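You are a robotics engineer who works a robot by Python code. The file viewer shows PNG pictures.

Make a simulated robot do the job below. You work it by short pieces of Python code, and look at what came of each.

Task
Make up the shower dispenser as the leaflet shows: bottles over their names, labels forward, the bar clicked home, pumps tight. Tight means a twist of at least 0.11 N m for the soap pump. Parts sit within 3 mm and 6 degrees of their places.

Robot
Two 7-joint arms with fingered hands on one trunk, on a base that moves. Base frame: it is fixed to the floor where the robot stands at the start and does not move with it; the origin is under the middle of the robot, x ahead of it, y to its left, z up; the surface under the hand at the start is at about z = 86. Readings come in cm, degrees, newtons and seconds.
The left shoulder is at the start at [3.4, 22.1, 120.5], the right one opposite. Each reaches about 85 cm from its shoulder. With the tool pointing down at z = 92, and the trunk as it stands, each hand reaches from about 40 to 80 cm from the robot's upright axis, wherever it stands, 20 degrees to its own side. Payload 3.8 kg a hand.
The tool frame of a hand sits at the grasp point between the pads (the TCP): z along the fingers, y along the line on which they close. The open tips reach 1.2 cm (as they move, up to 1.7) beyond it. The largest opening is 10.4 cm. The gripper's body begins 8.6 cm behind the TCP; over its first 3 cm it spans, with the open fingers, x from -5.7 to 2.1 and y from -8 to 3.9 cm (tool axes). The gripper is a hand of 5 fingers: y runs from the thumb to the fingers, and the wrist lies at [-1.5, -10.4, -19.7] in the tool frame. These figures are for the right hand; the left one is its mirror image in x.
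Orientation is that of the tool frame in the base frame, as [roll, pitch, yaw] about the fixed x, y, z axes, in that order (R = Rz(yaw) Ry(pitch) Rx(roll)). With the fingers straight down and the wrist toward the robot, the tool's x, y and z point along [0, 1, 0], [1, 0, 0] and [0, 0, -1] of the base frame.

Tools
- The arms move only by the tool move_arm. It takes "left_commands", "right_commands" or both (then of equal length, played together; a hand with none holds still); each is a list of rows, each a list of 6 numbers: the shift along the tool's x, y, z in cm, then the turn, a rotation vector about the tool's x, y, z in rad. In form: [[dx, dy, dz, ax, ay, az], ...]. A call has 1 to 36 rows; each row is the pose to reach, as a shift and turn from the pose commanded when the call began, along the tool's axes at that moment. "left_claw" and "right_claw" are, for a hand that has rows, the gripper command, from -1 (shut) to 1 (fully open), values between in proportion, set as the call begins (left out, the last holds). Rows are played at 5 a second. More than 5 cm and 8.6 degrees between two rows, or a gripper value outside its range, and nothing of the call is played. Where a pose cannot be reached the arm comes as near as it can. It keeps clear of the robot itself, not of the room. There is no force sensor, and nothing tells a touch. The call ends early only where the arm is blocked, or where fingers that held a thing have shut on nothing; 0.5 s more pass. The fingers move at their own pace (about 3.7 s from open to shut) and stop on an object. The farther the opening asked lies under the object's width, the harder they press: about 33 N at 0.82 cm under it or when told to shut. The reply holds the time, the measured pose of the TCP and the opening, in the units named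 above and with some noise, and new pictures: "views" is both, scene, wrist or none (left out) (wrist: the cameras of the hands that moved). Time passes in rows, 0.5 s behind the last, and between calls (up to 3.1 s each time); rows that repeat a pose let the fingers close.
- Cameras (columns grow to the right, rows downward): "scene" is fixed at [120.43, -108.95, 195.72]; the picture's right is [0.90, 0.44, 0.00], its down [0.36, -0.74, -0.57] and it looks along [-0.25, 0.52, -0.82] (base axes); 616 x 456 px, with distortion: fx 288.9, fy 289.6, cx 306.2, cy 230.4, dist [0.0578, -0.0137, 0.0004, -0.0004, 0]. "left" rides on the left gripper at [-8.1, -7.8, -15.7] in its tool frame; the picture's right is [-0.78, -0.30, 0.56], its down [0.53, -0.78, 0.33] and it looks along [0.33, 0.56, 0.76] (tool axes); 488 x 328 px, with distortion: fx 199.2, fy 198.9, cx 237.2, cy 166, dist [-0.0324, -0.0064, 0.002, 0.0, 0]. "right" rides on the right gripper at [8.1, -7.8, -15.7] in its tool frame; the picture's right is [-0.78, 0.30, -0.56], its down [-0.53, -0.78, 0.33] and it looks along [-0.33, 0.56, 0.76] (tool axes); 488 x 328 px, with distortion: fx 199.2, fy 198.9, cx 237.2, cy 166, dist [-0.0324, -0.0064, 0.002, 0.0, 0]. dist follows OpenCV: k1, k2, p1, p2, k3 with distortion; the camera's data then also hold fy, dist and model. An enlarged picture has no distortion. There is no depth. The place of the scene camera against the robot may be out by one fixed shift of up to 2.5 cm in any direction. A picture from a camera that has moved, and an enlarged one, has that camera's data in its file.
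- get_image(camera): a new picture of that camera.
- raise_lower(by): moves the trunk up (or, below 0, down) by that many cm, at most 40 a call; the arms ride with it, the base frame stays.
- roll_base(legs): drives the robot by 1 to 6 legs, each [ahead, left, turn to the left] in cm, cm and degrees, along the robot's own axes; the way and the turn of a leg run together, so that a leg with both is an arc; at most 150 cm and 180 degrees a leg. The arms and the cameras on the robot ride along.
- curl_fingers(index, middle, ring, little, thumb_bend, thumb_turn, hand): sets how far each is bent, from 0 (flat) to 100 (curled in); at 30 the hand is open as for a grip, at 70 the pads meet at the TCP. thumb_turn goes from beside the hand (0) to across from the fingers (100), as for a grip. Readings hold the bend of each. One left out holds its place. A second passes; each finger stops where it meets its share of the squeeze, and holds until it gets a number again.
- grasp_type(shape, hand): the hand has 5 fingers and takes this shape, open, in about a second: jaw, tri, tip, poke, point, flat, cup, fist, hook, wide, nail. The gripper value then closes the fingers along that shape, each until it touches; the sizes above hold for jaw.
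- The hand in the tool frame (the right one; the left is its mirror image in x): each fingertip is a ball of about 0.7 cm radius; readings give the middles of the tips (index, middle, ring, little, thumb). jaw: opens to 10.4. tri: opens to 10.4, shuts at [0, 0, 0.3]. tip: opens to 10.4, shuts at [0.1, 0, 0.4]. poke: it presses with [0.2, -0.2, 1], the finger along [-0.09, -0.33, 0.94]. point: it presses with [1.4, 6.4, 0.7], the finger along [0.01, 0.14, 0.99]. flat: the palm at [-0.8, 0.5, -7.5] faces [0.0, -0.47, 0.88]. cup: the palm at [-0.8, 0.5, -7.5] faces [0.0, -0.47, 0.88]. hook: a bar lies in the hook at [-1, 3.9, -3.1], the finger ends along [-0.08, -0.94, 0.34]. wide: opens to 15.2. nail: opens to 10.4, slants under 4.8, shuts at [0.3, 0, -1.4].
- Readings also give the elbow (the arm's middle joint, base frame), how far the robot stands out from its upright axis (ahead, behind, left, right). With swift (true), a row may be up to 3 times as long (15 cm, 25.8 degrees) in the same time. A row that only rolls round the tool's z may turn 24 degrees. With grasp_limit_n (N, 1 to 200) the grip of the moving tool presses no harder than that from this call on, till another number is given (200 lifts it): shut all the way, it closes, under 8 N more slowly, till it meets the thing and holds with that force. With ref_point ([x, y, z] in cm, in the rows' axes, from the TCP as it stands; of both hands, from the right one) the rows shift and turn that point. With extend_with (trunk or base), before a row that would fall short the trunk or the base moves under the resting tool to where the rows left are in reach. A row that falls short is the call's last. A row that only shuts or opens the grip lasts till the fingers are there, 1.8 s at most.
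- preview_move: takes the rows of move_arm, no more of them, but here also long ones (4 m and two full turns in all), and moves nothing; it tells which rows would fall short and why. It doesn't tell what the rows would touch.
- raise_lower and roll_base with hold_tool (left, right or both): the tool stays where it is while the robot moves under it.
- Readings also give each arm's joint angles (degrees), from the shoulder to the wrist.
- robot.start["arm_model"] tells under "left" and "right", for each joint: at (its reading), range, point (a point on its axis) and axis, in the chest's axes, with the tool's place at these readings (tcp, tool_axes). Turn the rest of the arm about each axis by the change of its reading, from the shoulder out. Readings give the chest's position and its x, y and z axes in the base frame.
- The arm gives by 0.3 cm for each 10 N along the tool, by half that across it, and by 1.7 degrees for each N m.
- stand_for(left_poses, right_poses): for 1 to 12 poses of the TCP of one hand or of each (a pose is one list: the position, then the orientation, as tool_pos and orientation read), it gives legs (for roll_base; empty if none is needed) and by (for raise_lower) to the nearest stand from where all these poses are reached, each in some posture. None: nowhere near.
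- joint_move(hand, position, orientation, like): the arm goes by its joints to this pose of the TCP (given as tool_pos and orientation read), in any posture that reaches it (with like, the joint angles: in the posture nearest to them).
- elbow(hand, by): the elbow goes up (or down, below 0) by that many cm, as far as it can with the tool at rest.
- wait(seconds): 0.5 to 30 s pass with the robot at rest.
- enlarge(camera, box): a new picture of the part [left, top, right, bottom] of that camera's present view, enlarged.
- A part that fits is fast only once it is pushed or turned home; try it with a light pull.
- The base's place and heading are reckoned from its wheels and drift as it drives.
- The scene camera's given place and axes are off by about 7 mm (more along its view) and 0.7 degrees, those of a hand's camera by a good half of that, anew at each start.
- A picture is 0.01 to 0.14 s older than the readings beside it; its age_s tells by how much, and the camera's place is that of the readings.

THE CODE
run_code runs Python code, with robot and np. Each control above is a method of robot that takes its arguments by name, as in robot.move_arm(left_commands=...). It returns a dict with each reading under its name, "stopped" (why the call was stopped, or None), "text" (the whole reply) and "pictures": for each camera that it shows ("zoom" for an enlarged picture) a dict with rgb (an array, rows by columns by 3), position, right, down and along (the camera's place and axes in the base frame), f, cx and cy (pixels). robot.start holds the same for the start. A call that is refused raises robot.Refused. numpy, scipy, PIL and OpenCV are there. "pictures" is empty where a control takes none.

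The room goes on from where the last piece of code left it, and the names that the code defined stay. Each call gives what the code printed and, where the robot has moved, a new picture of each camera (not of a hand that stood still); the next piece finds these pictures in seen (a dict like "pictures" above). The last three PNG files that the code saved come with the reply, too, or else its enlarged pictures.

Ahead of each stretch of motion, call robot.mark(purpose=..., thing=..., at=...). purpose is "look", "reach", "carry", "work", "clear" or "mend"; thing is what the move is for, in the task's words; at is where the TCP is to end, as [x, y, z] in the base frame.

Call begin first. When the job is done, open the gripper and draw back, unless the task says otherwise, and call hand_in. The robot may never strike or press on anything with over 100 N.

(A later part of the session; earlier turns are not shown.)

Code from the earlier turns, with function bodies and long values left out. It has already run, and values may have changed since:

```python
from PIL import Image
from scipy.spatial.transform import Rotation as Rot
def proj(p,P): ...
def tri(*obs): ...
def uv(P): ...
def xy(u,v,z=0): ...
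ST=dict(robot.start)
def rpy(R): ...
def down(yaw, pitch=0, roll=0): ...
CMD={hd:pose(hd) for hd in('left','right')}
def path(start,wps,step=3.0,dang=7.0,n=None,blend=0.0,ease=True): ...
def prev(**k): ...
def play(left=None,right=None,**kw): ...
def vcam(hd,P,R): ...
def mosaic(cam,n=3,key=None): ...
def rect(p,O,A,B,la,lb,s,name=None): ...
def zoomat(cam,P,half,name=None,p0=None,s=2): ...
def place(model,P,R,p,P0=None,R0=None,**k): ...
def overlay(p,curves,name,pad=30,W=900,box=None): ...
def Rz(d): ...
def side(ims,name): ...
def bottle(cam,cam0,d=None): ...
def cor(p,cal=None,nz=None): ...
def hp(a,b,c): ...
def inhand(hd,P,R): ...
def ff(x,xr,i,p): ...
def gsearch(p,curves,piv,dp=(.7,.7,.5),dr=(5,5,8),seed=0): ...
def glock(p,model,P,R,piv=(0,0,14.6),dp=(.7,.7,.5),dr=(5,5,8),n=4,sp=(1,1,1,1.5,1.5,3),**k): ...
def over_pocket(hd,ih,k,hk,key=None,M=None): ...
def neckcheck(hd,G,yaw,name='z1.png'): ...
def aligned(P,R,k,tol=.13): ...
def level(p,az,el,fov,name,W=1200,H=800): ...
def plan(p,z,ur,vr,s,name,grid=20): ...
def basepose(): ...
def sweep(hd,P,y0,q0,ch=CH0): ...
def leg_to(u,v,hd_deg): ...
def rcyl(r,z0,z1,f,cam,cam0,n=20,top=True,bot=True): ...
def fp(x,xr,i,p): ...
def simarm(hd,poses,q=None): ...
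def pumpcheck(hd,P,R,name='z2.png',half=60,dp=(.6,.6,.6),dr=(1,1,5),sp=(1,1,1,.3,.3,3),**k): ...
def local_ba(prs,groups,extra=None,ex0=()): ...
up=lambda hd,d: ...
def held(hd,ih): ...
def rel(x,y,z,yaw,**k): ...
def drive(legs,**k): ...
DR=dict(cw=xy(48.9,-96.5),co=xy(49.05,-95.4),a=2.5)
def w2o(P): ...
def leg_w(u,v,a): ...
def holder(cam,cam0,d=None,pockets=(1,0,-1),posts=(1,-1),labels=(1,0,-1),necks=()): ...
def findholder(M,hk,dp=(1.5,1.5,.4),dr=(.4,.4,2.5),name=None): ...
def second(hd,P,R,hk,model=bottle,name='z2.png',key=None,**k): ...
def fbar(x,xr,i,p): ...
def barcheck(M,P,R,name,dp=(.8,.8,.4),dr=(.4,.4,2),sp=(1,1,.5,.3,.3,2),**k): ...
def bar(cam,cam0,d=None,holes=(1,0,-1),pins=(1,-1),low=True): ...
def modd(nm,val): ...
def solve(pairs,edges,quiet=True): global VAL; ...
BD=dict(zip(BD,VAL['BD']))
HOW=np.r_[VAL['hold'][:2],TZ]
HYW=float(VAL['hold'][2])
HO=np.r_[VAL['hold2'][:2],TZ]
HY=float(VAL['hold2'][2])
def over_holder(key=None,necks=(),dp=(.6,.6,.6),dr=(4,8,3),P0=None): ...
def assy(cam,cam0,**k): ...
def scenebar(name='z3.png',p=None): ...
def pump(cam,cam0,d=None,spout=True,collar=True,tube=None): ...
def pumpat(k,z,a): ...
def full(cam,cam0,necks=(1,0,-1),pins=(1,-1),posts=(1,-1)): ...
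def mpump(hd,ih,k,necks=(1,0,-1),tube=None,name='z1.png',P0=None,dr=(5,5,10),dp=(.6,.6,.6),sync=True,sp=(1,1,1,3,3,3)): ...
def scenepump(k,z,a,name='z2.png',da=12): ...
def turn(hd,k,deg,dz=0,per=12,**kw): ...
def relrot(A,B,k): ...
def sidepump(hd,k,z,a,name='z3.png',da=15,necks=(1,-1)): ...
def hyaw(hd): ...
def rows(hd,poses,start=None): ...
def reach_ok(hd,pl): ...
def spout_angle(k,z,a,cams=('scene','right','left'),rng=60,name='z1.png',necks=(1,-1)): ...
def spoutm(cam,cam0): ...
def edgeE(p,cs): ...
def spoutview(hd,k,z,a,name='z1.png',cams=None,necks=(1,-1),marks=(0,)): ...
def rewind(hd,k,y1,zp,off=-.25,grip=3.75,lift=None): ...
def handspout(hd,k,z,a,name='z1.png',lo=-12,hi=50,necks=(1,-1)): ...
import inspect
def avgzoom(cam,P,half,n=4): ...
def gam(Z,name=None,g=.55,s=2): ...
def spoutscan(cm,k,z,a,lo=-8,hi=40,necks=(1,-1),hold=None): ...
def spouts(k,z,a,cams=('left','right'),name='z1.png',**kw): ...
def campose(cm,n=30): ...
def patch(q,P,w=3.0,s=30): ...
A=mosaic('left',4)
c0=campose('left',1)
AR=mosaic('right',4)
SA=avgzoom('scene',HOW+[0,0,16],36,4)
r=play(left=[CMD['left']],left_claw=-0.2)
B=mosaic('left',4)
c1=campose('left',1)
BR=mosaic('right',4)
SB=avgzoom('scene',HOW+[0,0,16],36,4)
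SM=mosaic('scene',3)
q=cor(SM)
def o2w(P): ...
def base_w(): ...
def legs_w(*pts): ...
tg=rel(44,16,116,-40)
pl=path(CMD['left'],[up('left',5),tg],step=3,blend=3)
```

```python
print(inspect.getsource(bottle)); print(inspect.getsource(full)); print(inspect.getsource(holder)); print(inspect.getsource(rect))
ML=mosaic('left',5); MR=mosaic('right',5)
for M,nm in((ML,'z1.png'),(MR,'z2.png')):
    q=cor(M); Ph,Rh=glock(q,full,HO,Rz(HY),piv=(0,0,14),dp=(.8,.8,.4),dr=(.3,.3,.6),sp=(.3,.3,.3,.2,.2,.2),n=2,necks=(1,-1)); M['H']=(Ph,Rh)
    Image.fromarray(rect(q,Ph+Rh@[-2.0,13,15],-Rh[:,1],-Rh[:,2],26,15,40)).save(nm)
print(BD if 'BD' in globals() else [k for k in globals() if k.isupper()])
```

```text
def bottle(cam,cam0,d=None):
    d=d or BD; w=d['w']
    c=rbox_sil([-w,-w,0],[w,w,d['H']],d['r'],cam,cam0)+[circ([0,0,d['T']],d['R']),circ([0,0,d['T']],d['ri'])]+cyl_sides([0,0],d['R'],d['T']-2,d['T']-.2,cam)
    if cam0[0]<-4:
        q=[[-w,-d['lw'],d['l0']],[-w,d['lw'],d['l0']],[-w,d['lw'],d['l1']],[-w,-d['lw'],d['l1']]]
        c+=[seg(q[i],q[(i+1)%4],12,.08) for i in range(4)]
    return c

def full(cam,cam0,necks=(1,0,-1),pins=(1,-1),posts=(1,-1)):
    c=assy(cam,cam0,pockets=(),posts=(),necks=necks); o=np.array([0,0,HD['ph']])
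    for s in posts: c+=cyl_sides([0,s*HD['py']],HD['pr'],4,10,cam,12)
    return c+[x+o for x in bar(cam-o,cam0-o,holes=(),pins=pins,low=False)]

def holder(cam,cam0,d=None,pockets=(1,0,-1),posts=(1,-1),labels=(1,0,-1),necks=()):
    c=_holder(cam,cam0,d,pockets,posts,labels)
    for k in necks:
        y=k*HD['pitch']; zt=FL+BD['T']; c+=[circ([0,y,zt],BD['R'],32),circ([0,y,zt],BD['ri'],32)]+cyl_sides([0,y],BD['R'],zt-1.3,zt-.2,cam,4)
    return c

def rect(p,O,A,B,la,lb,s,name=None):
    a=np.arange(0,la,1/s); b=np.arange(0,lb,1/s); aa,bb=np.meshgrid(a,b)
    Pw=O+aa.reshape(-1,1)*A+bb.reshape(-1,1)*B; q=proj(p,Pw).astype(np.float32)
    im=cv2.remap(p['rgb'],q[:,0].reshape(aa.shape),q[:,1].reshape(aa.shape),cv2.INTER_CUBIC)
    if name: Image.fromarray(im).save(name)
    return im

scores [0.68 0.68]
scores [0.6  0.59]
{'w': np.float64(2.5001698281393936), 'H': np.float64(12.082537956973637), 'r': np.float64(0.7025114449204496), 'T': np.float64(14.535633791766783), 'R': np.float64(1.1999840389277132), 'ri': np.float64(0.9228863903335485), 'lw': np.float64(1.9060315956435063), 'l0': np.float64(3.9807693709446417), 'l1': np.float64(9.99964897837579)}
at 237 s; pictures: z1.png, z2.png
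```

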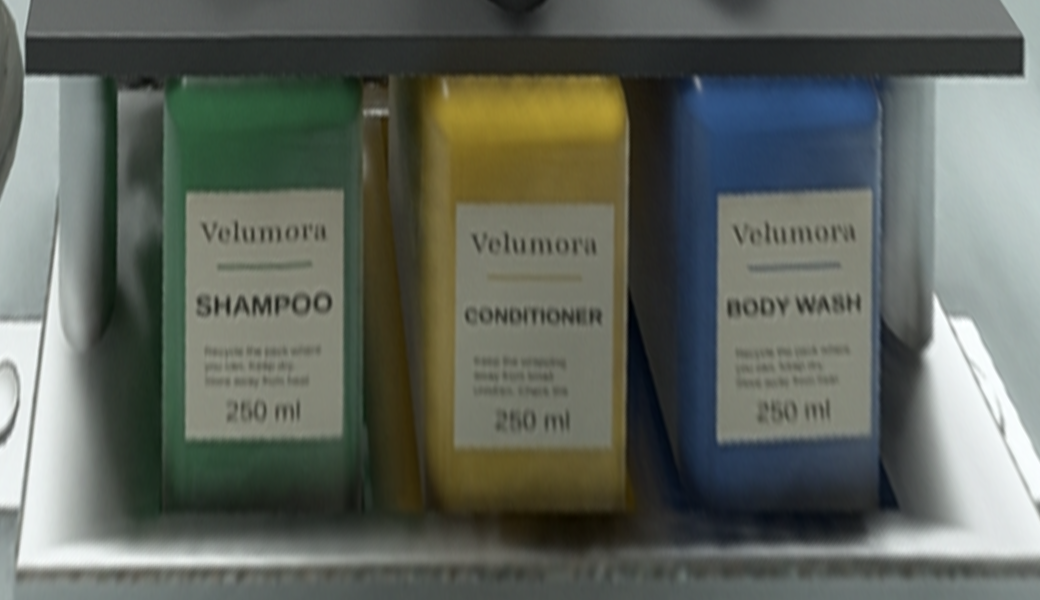

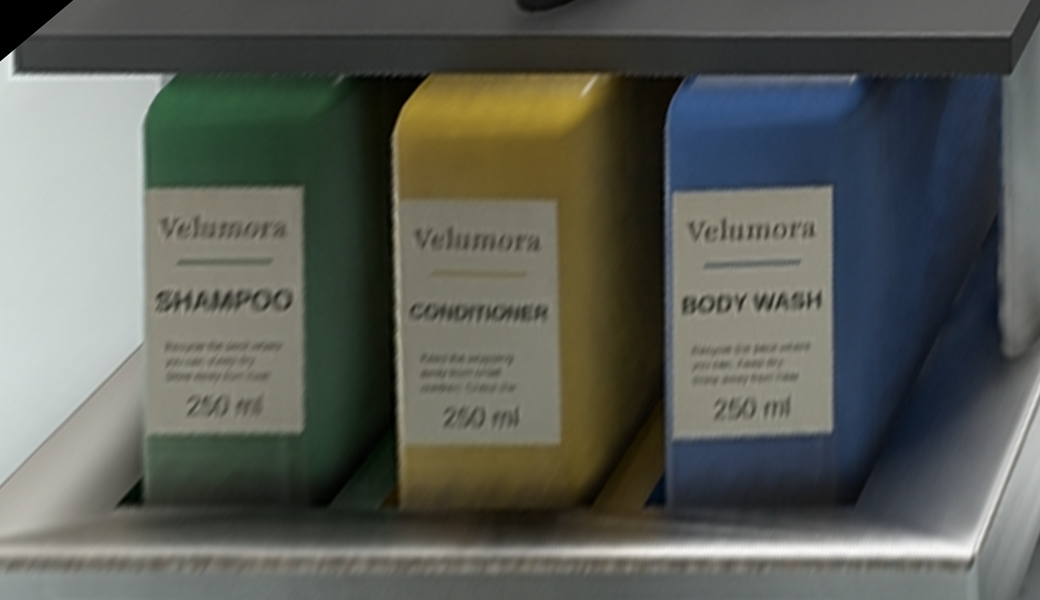

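```python
robot.mark(purpose='reach',thing='the two remaining soap pumps in the rack',at=[float(v) for v in w2o(xy(116,-94,116))])
r=drive(legs_w((12,-108,0),(86,-160,75),(160,-110,140)))
print(base_w())
ML=mosaic('left',3); MR=mosaic('right',3)
plan(cor(ML),86,(70,170),(-130,-30),7,'z1.png',grid=10); plan(cor(MR),86,(70,170),(-130,-30),7,'z2.png',grid=10)
print('expected corner',uv(w2o(xy(123,-96.5))),'pumps',uv(w2o(xy(114.9,-69.1))),uv(w2o(xy(114.3,-62.3))))
```

```text
left pos [  93.25 -110.73  115.91] uv [114.85 -88.12 115.91] err [0. 0. 0.] [0. 0. 0.] gap 4.5 q [130.9, 66.2, -103.4, 118.1, 104.1, -64.5, 13.3] elbow [86.7, -153.09, 128.44]
right pos [125.27 -86.56 115.16] uv [140.94 -57.64 115.16] err [0. 0. 0.] [0. 0. 0.] gap 6.26 q [124.0, 79.5, -95.0, 121.8, 98.1, -71.4, 14.8] elbow [166.26, -95.44, 124.12]
t 252.5 base [133.37, -134.95, 128.6] chest [133.75, -135.79, 120.87] out [50.2, 38.3, 54.8, 56.9]
base uv [ 159.24 -103.16    0.  ] 141.0
(np.float64(157.91808983208503), np.float64(-108.85522160767715), 138.0463365734379)
expected corner [123.73 -92.62   0.  ] pumps [114.23 -65.68   0.  ] [113.28 -58.92   0.  ]
at 252 s; pictures: scene, right, left, z1.png, z2.png
```

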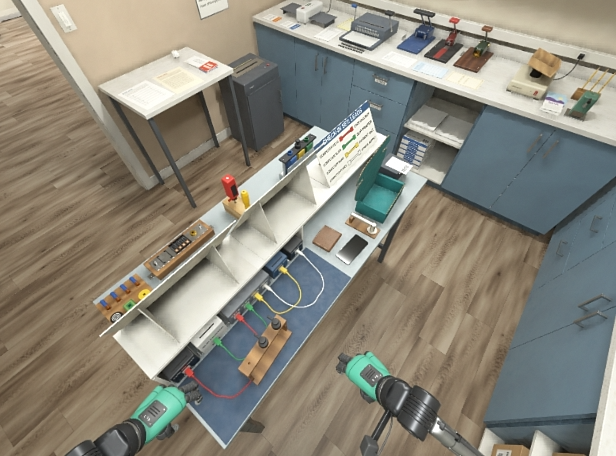

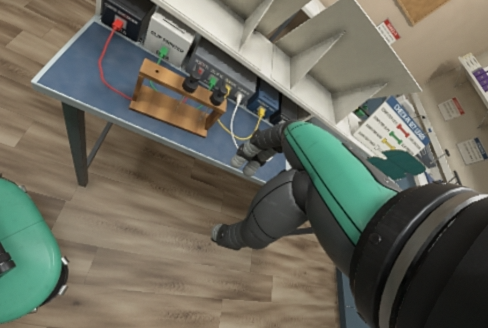

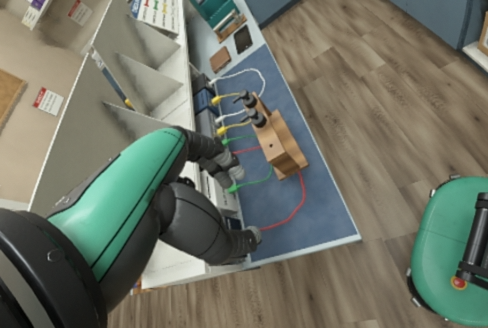

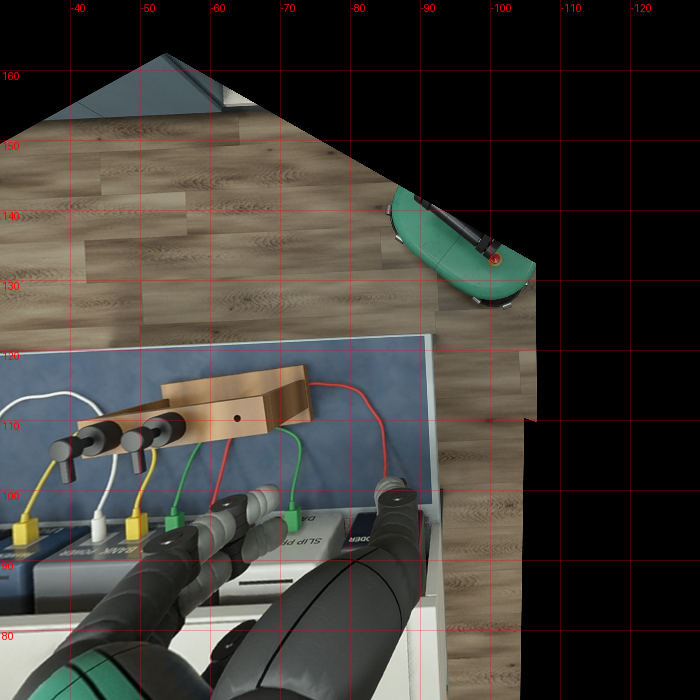

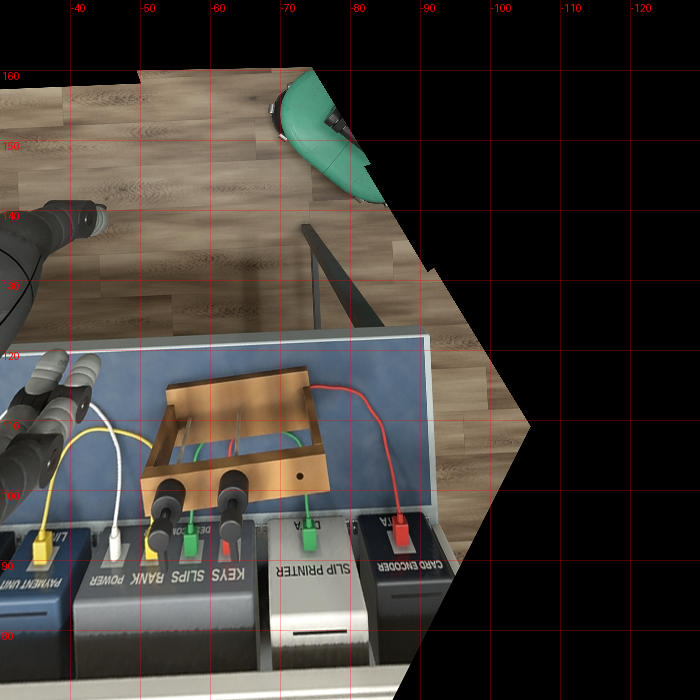

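```python
DR.update(cw=xy(123,-96.5),co=xy(122.3,-91.4),a=2.7); print(base_w())
PP={}; ims=[]
for nm,w in(('near',(114.9,-69.1)),('far',(114.3,-62.3))):
    P0=w2o(xy(*w,97.0)); R0=Rz(186-12.4+2.7); o=[]
    for cm in('left','right'):
        q=cor(avgzoom(cm,P0+[0,0,2],41,2)); P,R=glock(q,pump,P0,R0,piv=(0,0,1),dp=(1,1,.1),dr=(.5,.5,5),sp=(1,1,.05,.3,.3,3),n=3); print(nm,cm,uv(P),rpy(R)[2]+12.4); o.append((q,proj(q,P+[0,0,2])[0],rpy(R)[2]%360))
        ims.append(overlay(q,place(pump,P,R,q),None,W=350,pad=50))
    X,e=tri(*[t[:2] for t in o]); print(nm,uv(X-[0,0,2]),e); PP[nm]=(X-[0,0,2],np.mean([t[2] for t in o]))
side(ims,'z1.png')
```

```text
(np.float64(159.34221133168992), np.float64(-109.98960110764304), 138.3)
scores [0.85 0.85 0.84]
near left [112.8  -64.17  97.  ] 187.34402352353408
scores [0.73 0.73 0.72]
near right [112.59 -64.19  97.02] 187.38786037432868
near [112.81 -64.23  97.14] [0.06, 0.06]
scores [0.8  0.79 0.79]
far left [111.83 -57.31  96.96] 188.19252075315222
scores [0.78 0.77 0.77]
far right [111.57 -57.39  96.92] 187.88401412386432
far [111.88 -57.48  97.15] [0.03, 0.03]
at 252 s; pictures: z1.png
```

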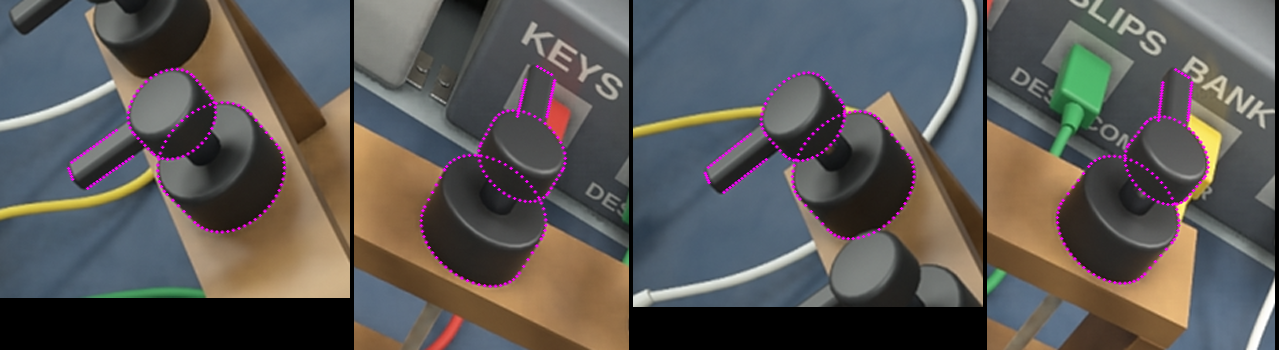

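```python
def headgrip(P,a,relang=85,off=.25,h=4.13):
    y=a-relang; return P+Rz(y)@[off,0,h],down(y)
for nm in PP: PP[nm][0][2]=97.08
g=headgrip(*PP['near']); pl=path(CMD['left'],[(g[0]+[0,0,6],g[1]),g],step=2.8,blend=3)
if reach_ok('left',pl+[(g[0]+[0,0,13],g[1])]):
    simarm('left',pl)
    robot.mark(purpose='reach',thing='second soap pump',at=[float(v) for v in g[0]])
    r=play(left=pl); print(r['left_fingertips'])
    p,P,R=pumpcheck('left',PP['near'][0],Rz(PP['near'][1]),name='z1.png')
    p=zoomat('right',PP['near'][0]+[0,0,3],50,'z2.png')
```

```text
every row is in reach
left [ 108.   20. -109.   75.   95.  -44.   18.] 0.0 [[116.4, -106.9, 126.0], [113.5, -74.5, 120.9], [112.8, -71.3, 116.5]] cam [122.47 -70.03 116.98]
left pos [ 96.44 -86.67 101.13] uv [112.8  -63.94 101.13] err [ 0.06  0.04 -0.08] [ 0.   -0.   -0.17] gap 4.5 q [107.3, 20.9, -107.9, 75.3, 94.2, -44.6, 17.7] elbow [90.7, -129.76, 125.55]
t 256.0 base [133.37, -134.96, 128.6] chest [133.75, -135.54, 120.86] out [67.1, 38.3, 37.5, 57.0]
[[-0.89, 3.08, 0.41], [0.85, 2.98, 0.32], [2.54, -0.74, -5.5], [3.63, -0.85, -6.16], [-0.02, -3.19, 0.32]]
scores [0.66 0.66 0.65 0.65]
pump [112.91 -64.47  97.08] [  0.28   0.09 175.51] collar mid in tool [-0.05 -0.5   3.18]
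at 256 s; pictures: scene, left, z1.png, z2.png
```

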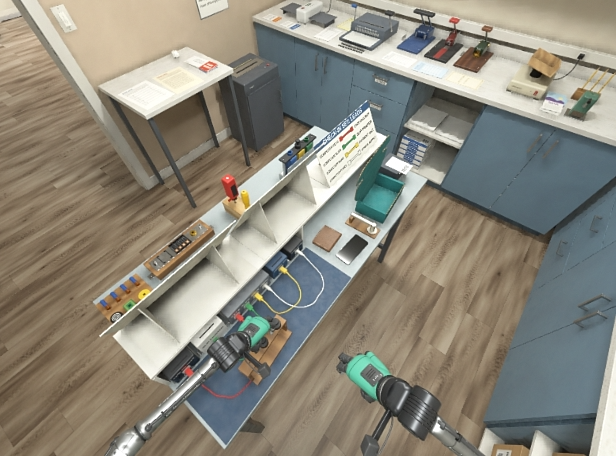

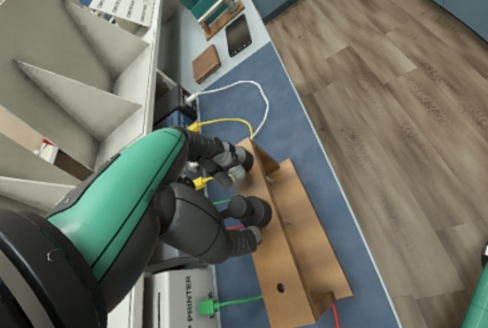

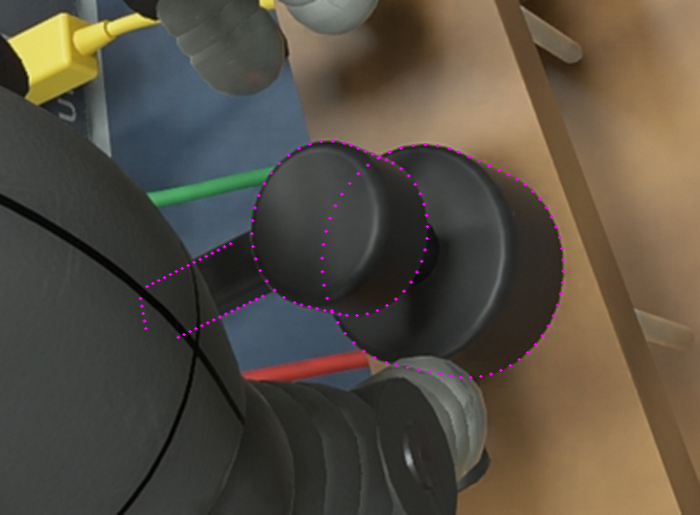

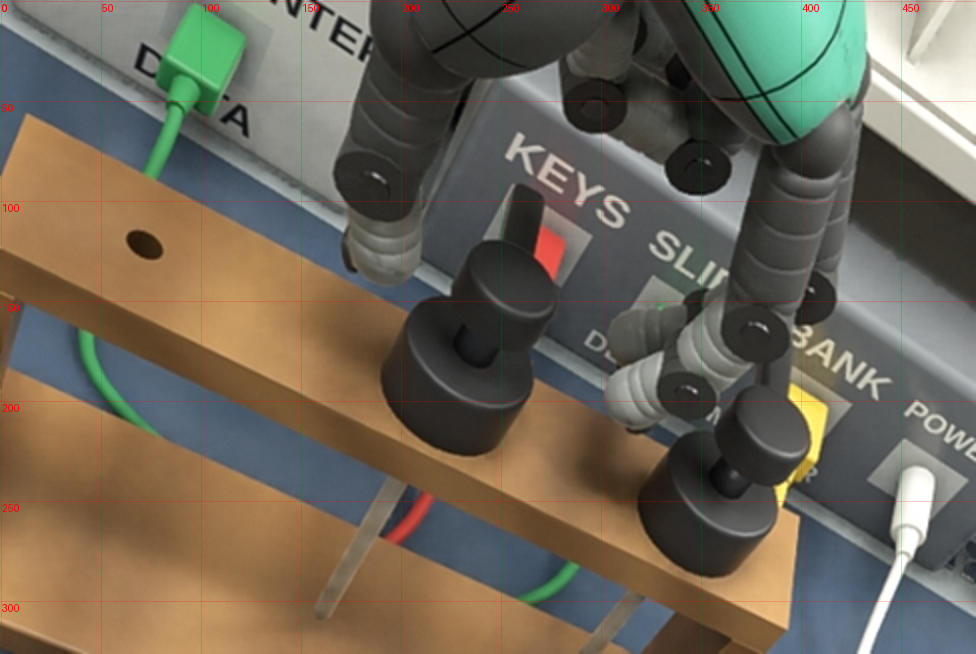

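```python
T,RT=CMD['left']; g=(T+RT@[-.03,-.27,0],RT)
r=play(left=[g,g],left_claw=-1,grasp_limit_n=18); print(r['left_fingertips'])
P0=PP['near'][0]; R0=Rz(PP['near'][1])
p,P,R=pumpcheck('left',P0,R0,name='z1.png',dr=(3,3,5),sp=(1,1,1,3,3,3))
q=cor(zoomat('right',P0+[0,0,-1],55)); P2,R2=glock(q,pump,P0,R0,piv=(0,0,1),dp=(.5,.5,.2),dr=(3,3,5),sp=(.5,.5,.1,3,3,3),tube=(4.5,9.3)); print(uv(P2),R2[:,2],R[:,2]); overlay(q,place(pump,P2,R2,q,tube=(4.5,9.3)),'z2.png',W=700,pad=60)
```

```text
left pos [ 96.49 -87.04 101.16] uv [112.93 -64.29 101.16] err [ 0.08 -0.06 -0.05] [-0.1   0.   -0.17] gap 1.84 q [107.6, 21.2, -108.9, 76.0, 94.4, -43.7, 18.0] elbow [90.87, -129.63, 126.05]
t 257.0 base [133.36, -134.96, 128.6] chest [133.85, -135.77, 120.92] out [66.5, 38.3, 37.7, 57.1]
[[-0.91, 1.5, 0.4], [0.85, 1.76, 0.31], [2.54, -0.74, -5.5], [3.63, -0.85, -6.16], [0.01, -1.85, 0.31]]
scores [0.58 0.57 0.57 0.57]
pump [112.86 -64.36  96.98] [  0.04   0.07 174.6 ] collar mid in tool [ 0.01 -0.11  3.28]
scores [0.72 0.72 0.72 0.72]
[112.69 -64.34  96.9 ] [ 0.01 -0.    1.  ] [-0.  0.  1.]
at 257 s; pictures: scene, left, z1.png, z2.png
```

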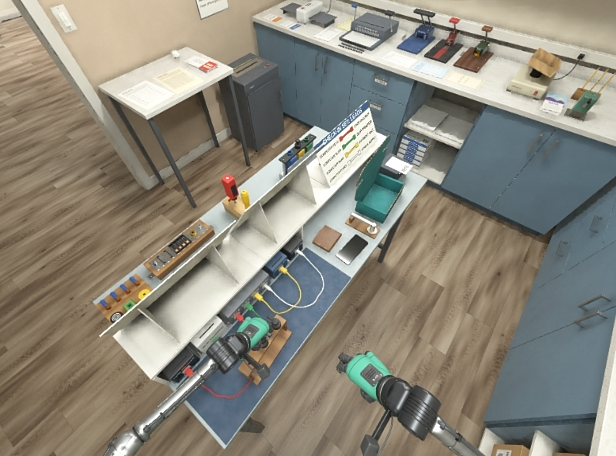

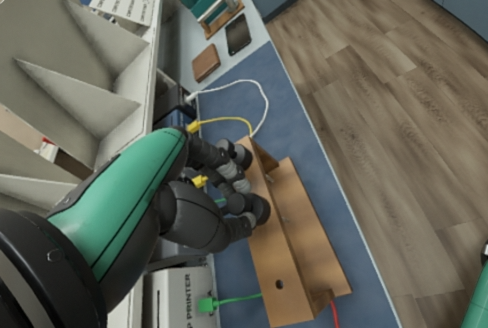

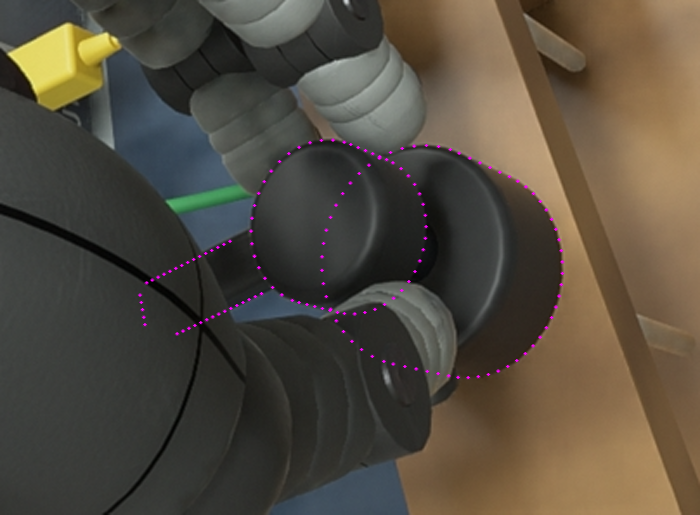

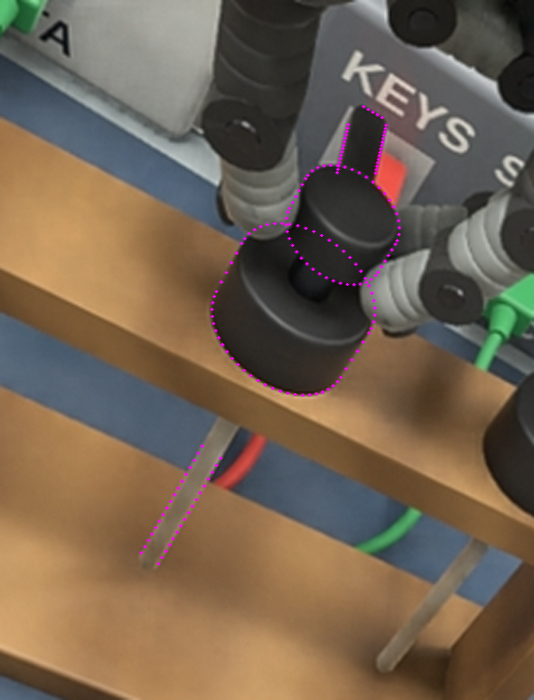

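```python
r=robot.get_image(camera='left'); print({k:v for k,v in r.items() if k not in('pictures','text')}); print(r['text'][:300])
p,P,R=pumpcheck('left',P0,R0,name='z1.png',dr=(3,3,5),sp=(1,1,1,3,3,3))
q=cor(zoomat('right',P0+[0,0,-1],55)); P2,R2=glock(q,pump,P0,R0,piv=(0,0,1),dp=(.5,.5,.2),dr=(3,3,5),sp=(.5,.5,.1,3,3,3),tube=(4.5,9.3)); print(uv(P2),R2[:,2],R[:,2]); overlay(q,place(pump,P2,R2,q,tube=(4.5,9.3)),'z2.png',W=700,pad=60)
```

```text
{'stopped': None, 'taken': ''}
taken
scores [0.58 0.58 0.58 0.57]
pump [112.86 -64.37  97.02] [  0.01  -0.05 173.89] collar mid in tool [ 0.   -0.13  3.24]
scores [0.72 0.72 0.72 0.72]
[112.68 -64.34  96.9 ] [ 0.02 -0.    1.  ] [0. 0. 1.]
at 257 s; pictures: z1.png, z2.png
```

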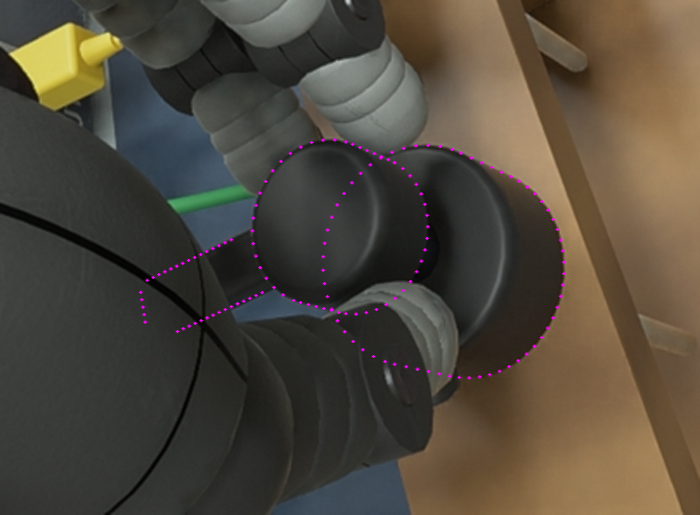

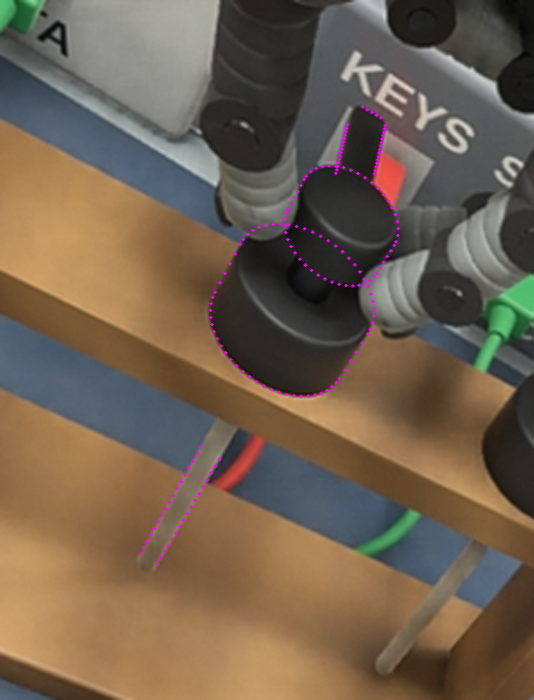

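```python
r=play(left=[CMD['left']],left_claw=-1); print(r['left_fingertips'])
def pump2(P0,R0,cams=('left','right'),tubes=((5.5,9.3),(4.5,9.3)),name='z1.png',half=(75,55)):
    o=[];ims=[]
    for cm,tb,hf in zip(cams,tubes,half):
        q=cor(zoomat(cm,P0+[0,0,-1.5],hf)); P,R=glock(q,pump,P0,R0,piv=(0,0,3),dp=(.5,.5,.3),dr=(4,4,8),sp=(.5,.5,.2,3,3,3),tube=tb); print(cm,uv(P),'axis',np.degrees(R[:2,2]),'spout',round(rpy(R)[2],1))
        ims.append(overlay(q,place(pump,P,R,q,tube=tb),None,W=600,pad=50)); n=np.cross(R[:,2],P-q['position']); o.append((P,R,n/np.linalg.norm(n)))
    side(ims,name); ax=np.cross(o[0][2],o[1][2]); c=np.linalg.norm(ax); ax/=ax[2]; print('stereo axis',np.degrees(ax[:2]),'cond',round(c,2)); return o,ax
o,ax=pump2(P0,R0)
```

```text
left pos [ 96.51 -87.05 101.17] uv [112.95 -64.3  101.17] err [ 0.1  -0.07 -0.04] [ 0.   -0.   -0.17] gap 1.34 q [107.6, 21.2, -108.9, 76.0, 94.4, -43.7, 18.0] elbow [90.87, -129.63, 126.05]
t 257.8 base [133.36, -134.96, 128.6] chest [133.86, -135.79, 120.92] out [66.5, 38.3, 37.7, 57.1]
[[-0.91, 1.15, 0.37], [0.86, 1.5, 0.36], [2.55, -0.66, -5.98], [3.63, -0.76, -6.49], [-0.01, -1.45, 0.22]]
scores [0.56 0.55 0.55 0.55]
left [112.84 -64.34  96.94] axis [-1.62  1.65] spout 176.2
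scores [0.72 0.72 0.72 0.71]
right [112.56 -64.33  96.76] axis [-1.6   1.52] spout 177.5
stereo axis [-1.41  1.46] cond 0.44
at 258 s; pictures: scene, z1.png
```

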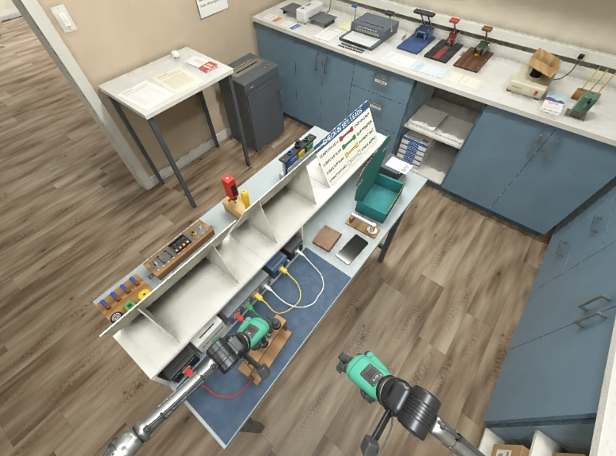

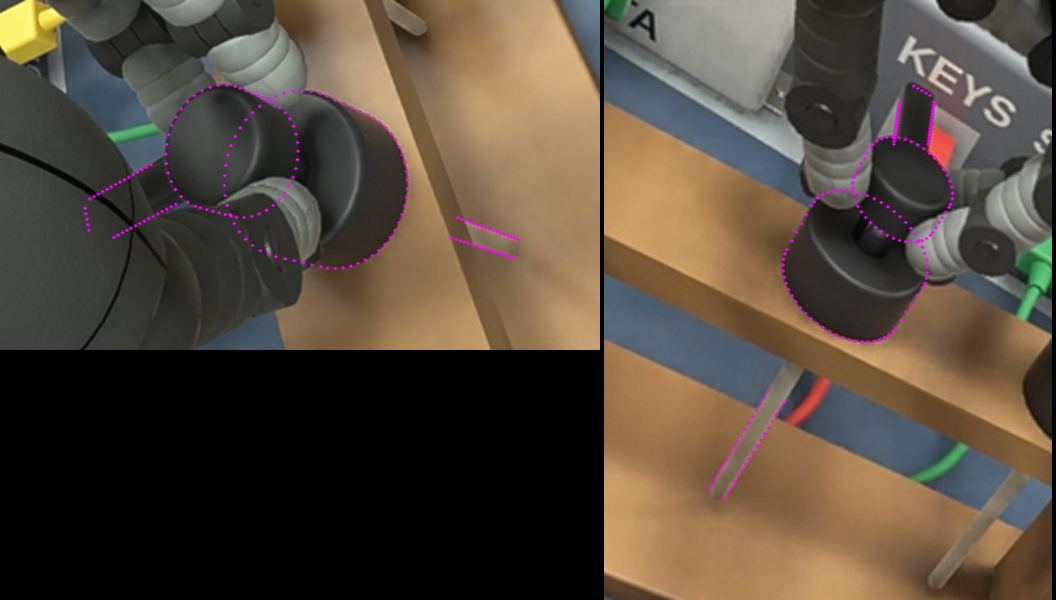

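```python
ax=np.array([np.radians(-1.5),np.radians(1.5),1]); ihL=inhand('left',o[0][0],o[0][1])
T,RT=CMD['left']; carL=rel(42,23,124,10); gR=headgrip(*PP['far'],off=.05)
l1=path(CMD['left'],[(T+ax*14.5,RT),carL],step=2.4,blend=2.5); n=len(l1)
r1=path(CMD['right'],[(gR[0]+[0,0,6],gR[1]),gR],step=3,blend=3); d=8
r1=[CMD['right']]*d+r1; l1=l1+[l1[-1]]*(len(r1)-n); print(n,len(r1))
print('min TCP dist',min(np.linalg.norm(a[0]-b[0]) for a,b in zip(l1,r1)),'cam dist',min(np.linalg.norm(vcam('left',*a)['position']-vcam('right',*b)['position']) for a,b in zip(l1,r1)))
t=prev(left=l1,right=r1); simarm('left',l1); simarm('right',r1); reach_ok('right',r1+[(gR[0]+[0,0,14],gR[1])])
```

```text
25 24
min TCP dist 25.565754019593985 cam dist 13.767635022281901
Traceback (most recent call last):
  File "code132", line 7, in <module>
    t=prev(left=l1,right=r1); simarm('left',l1); simarm('right',r1); reach_ok('right',r1+[(gR[0]+[0,0,14],gR[1])])
  File "code13", line 61, in prev
    r=robot.preview_move(**{hd+'_commands':rows(hd,p) for hd,p in k.items()}); print(r['text']); return r
Refused: give rows for one hand, or as many for the one as for the other
at 258 s; pictures: none, as the robot has not moved
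```

```python
def both(a,b,da=0,db=0,sa=None,sb=None):
    a=[sa or CMD['left']]*da+list(a); b=[sb or CMD['right']]*db+list(b); n=max(len(a),len(b)); return a+[a[-1]]*(n-len(a)),b+[b[-1]]*(n-len(b))
l1,r1=both(path(CMD['left'],[(T+ax*14.5,RT),carL],step=2.4,blend=2.5),path(CMD['right'],[(gR[0]+[0,0,6],gR[1]),gR],step=2.8,blend=3),0,11)
def gaps(l1,r1): print(len(l1),'min TCP dist',min(np.linalg.norm(a[0]-b[0]) for a,b in zip(l1,r1)),'cam dist',min(np.linalg.norm(vcam('left',*a)['position']-vcam('right',*b)['position']) for a,b in zip(l1,r1)),'wrist dist',min(np.linalg.norm(a[0]+a[1]@[1.5,-10.4,-19.7]-b[0]-b[1]@[-1.5,-10.4,-19.7]) for a,b in zip(l1,r1)))
gaps(l1,r1); t=prev(left=l1,right=r1); simarm('left',l1); simarm('right',r1); reach_ok('right',r1+[(gR[0]+[0,0,14],gR[1])])
```

```text
28 min TCP dist 29.228039649162056 cam dist 18.48918654191325 wrist dist 35.52358153382871
every row is in reach
left fingertips at the last pose, as now bent (base frame): [[89.1, -115.1, 123.7], [87.6, -116.2, 123.7], [88.2, -118.8, 130.0], [87.6, -119.7, 130.6], [90.5, -117.5, 123.8]]
right fingertips at the last pose, as now bent (base frame): [[96.0, -76.4, 100.7], [97.7, -76.4, 100.7], [99.5, -80.9, 106.7], [100.6, -80.9, 107.3], [97.0, -84.1, 100.8]]
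left [ 150.   64. -108.  119.   93.  -90.   62.] 0.0 [[119.8, -132.0, 132.8], [120.5, -101.0, 143.7], [117.6, -99.4, 139.3]] cam [123.08 -91.32 139.77]
right [ 104.    6. -107.   56.   70.  -81.   91.] 0.0 [[148.4, -65.6, 124.5], [115.7, -67.3, 120.9], [114.9, -64.1, 116.5]] cam [105.75 -66.82 116.84]
right hand would fall short: row 26, 27, 28 (row 26: the arm would meet the other arm; short by 0.6 cm and 0.0 degrees; another posture of the arm reaches the last pose; with extend_with the robot looks for a place from which the rows are in reach)
at 258 s; pictures: scene
```

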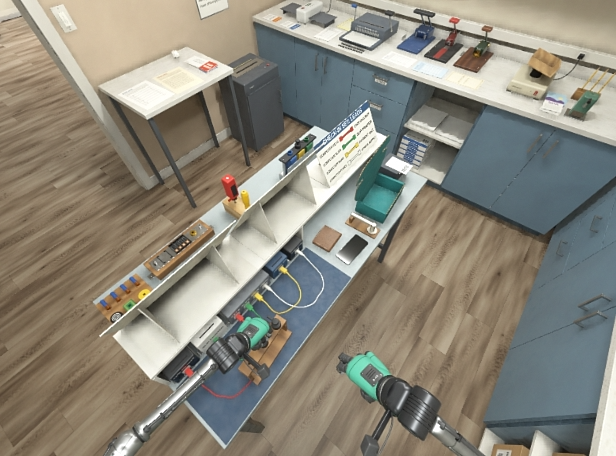

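```python
carL=rel(42,23,118,10)
l1,r1=both(path(CMD['left'],[(T+ax*14.5,RT),carL],step=2.4,blend=2.5),path(CMD['right'],[(gR[0]+[0,0,6],gR[1]),gR],step=2.8,blend=3),0,11); gaps(l1,r1)
if prev(left=l1,right=r1)['text'].startswith('every'):
    robot.mark(purpose='carry',thing='second soap pump, while the right hand reaches for the third',at=[float(v) for v in carL[0]])
    r=play(left=l1,right=r1,right_claw=-0.1); print(r['left_fingertips'],r['right_fingertips'])
    p,P,R=pumpcheck('right',PP['far'][0],Rz(PP['far'][1]),name='z1.png')
    p,PL,RL=pumpcheck('left',*held('left',ihL),name='z2.png',half=85,dr=(5,5,8),sp=(1,1,1,3,3,3),tube=(3.5,9.3)); print(np.degrees(RL[:2,2]))
```

```text
28 min TCP dist 29.245312621132832 cam dist 17.97064051357136 wrist dist 35.251243430950595
every row is in reach
left fingertips at the last pose, as now bent (base frame): [[89.1, -115.1, 117.7], [87.6, -116.2, 117.7], [88.2, -118.8, 124.0], [87.6, -119.7, 124.6], [90.5, -117.5, 117.8]]
right fingertips at the last pose, as now bent (base frame): [[96.0, -76.4, 100.7], [97.7, -76.4, 100.7], [99.5, -80.9, 106.7], [100.6, -80.9, 107.3], [97.0, -84.1, 100.8]]
left pos [  89.33 -116.63  117.98] uv [112.29 -94.73 117.98] err [ 0.15 -0.14 -0.02] [ 0.22 -0.2  -0.2 ] gap 1.08 q [147.7, 68.4, -113.3, 127.1, 86.8, -84.9, 65.9] elbow [87.99, -155.9, 130.69]
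right pos [ 97.01 -80.05 101.16] uv [111.94 -57.35 101.16] err [ 0.09  0.06 -0.05] [ 0.1   0.2  -0.14] gap 4.71 q [103.6, 6.8, -106.2, 56.5, 68.5, -81.2, 91.0] elbow [131.15, -95.56, 124.36]
t 263.9 base [133.36, -134.96, 128.6] chest [133.83, -135.8, 120.87] out [71.2, 38.3, 55.4, 32.8]
[[-0.85, 0.98, 0.38], [0.96, 1.45, 0.39], [2.5, -0.4, -6.66], [3.75, -0.46, -6.98], [0.05, -1.58, 0.3]] [[0.79, 3.07, 0.38], [-0.89, 2.93, 0.48], [-2.53, -0.69, -5.57], [-3.75, -0.78, -6.19], [-0.03, -3.11, 0.3]]
scores [0.64 0.64 0.64 0.64]
pump [111.87 -57.51  97.01] [  0.25  -0.13 175.86] collar mid in tool [ 0.01 -0.07  3.25]
scores [0.63 0.63 0.63 0.62]
pump [112.07 -95.15 113.95] [   1.99    0.39 -137.76] collar mid in tool [ 0.49 -0.18  3.1 ]
[-1.63  1.22]
at 264 s; pictures: scene, right, left, z1.png, z2.png
```

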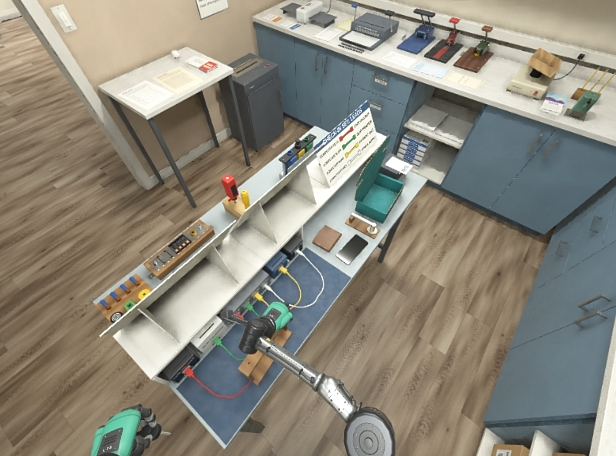

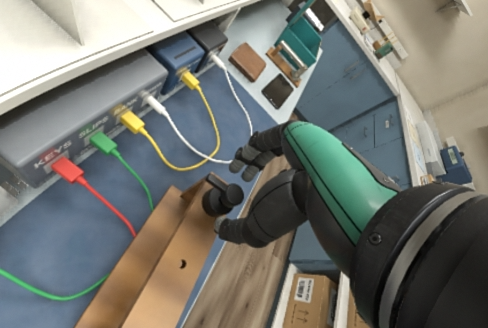

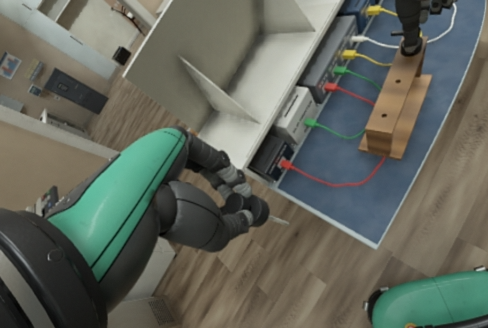

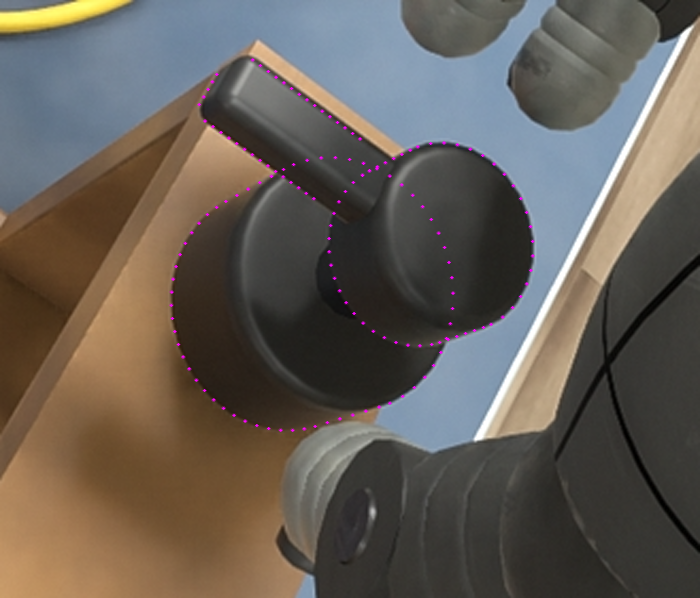

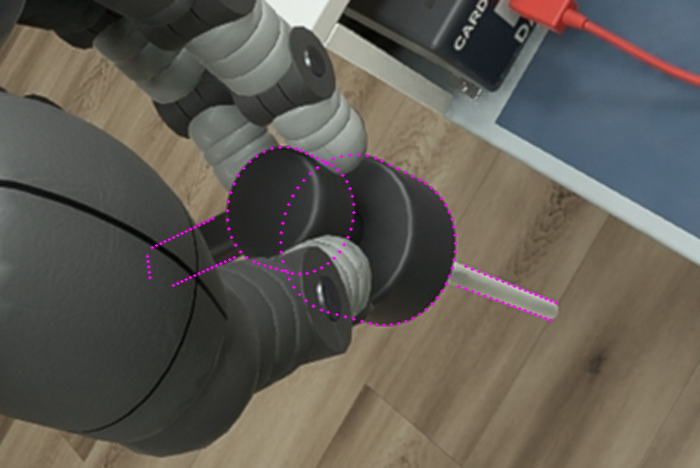

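```python
robot.mark(purpose='reach',thing='third soap pump',at=[float(v) for v in gR[0]])
r=play(right=[CMD['right']],right_claw=-1,grasp_limit_n=16); print(r['left_fingertips'],r['right_fingertips'])
P0=PP['far'][0]; R0=Rz(PP['far'][1])
p,PR,RR=pumpcheck('right',P0,R0,name='z1.png',dr=(3,3,5),sp=(1,1,1,3,3,3)); print(np.degrees(RR[:2,2]))
p,PL,RL=pumpcheck('left',PL,RL,name='z2.png',half=85,dr=(5,5,8),sp=(1,1,1,3,3,3),tube=(3.5,9.3)); print(np.degrees(RL[:2,2]))
q=cor(zoomat('left',P0+[0,0,1],41)); P2,R2=glock(q,pump,P0,R0,piv=(0,0,1),dp=(.5,.5,.2),dr=(3,3,5),sp=(.5,.5,.1,3,3,3)); print(uv(P2),np.degrees(R2[:2,2])); overlay(q,place(pump,P2,R2,q),'z3.png',W=600,pad=60)
T,RT=CMD['right']; carR=rel(42,-23,118,30)
r1=path(CMD['right'],[(T+[0,0,14],RT),carR],step=2.4,blend=2.5); reach_ok('right',r1); simarm('right',r1[:9]); print([j['range'] for j in robot.start['arm_model']['right']['joints']] if 'joints' in robot.start['arm_model']['right'] else robot.start['arm_model']['right'])
```

```text
right pos [ 97.03 -80.01 101.18] uv [111.95 -57.31 101.18] err [ 0.11  0.1  -0.03] [ 0.1   0.2  -0.14] gap 1.3 q [103.6, 6.8, -106.2, 56.5, 68.4, -81.2, 91.0] elbow [131.16, -95.52, 124.48]
t 266.2 base [133.37, -134.96, 128.6] chest [133.84, -135.79, 120.87] out [70.2, 38.3, 55.4, 32.8]
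[[-0.85, 0.98, 0.38], [0.82, 1.47, 0.41], [2.5, -0.4, -6.66], [3.75, -0.46, -6.98], [0.05, -1.58, 0.3]] [[0.91, 1.37, 0.41], [-0.74, 1.31, 0.33], [-2.47, -0.77, -6.05], [-3.45, -0.75, -6.61], [-0.04, -1.62, 0.29]]
scores [0.57 0.57 0.57 0.57]
pump [111.86 -57.41  97.02] [  0.52   0.46 178.78] collar mid in tool [0.   0.03 3.24]
[-0.44  0.53]
scores [0.61 0.61 0.6  0.6 ]
pump [112.11 -95.13 114.03] [   1.63    0.01 -137.69] collar mid in tool [ 0.45 -0.22  3.02]
[-1.11  1.2 ]
scores [0.7 0.7 0.7 0.7]
[111.84 -57.42  97.  ] [-0.81  0.66]
every row is in reach
right [ 116.   10. -100.   58.   74.  -89.   79.] 0.0 [[150.8, -65.2, 130.6], [118.2, -67.1, 135.1], [117.2, -63.9, 130.7]] cam [108.25 -67.33 130.96]
{'at': [75.09, 8.97, -21.55, 84.89, 20.51, -112.81, 22.16], 'range': [[-66.0, 170.0], [-23.0, 147.0], [-147.0, 147.0], [2.0, 144.0], [-164.0, 164.0], [-115.0, 115.0], [-172.0, 172.0]], 'point': [[3.97, -15.22, 0.02], [3.97, -22.12, 0.02], [12.33, -23.48, -2.2], [32.71, -25.6, -4.78], [39.42, -22.51, 3.25], [47.86, -14.76, 22.38], [51.52, -14.76, 18.28]], 'axis': [[0.0, -1.0, -0.0001], [-0.2571, 0.0001, -0.9664], [0.9546, -0.1559, -0.254], [-0.0457, -0.9188, 0.3922], [0.3783, 0.3474, 0.858], [0.2811, -0.9262, 0.2511], [0.6663, 0.0, -0.7457]], 'slides': [False, False, False, False, False, False, False], 'tcp': [59.91, -13.25, 3.6], 'tool_axes': [[0.0002, 1.0, 0.0003], [0.9965, -0.0003, 0.0833], [0.0833, 0.0002, -0.9965]]}
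at 266 s; pictures: scene, right, z1.png, z2.png, z3.png
```

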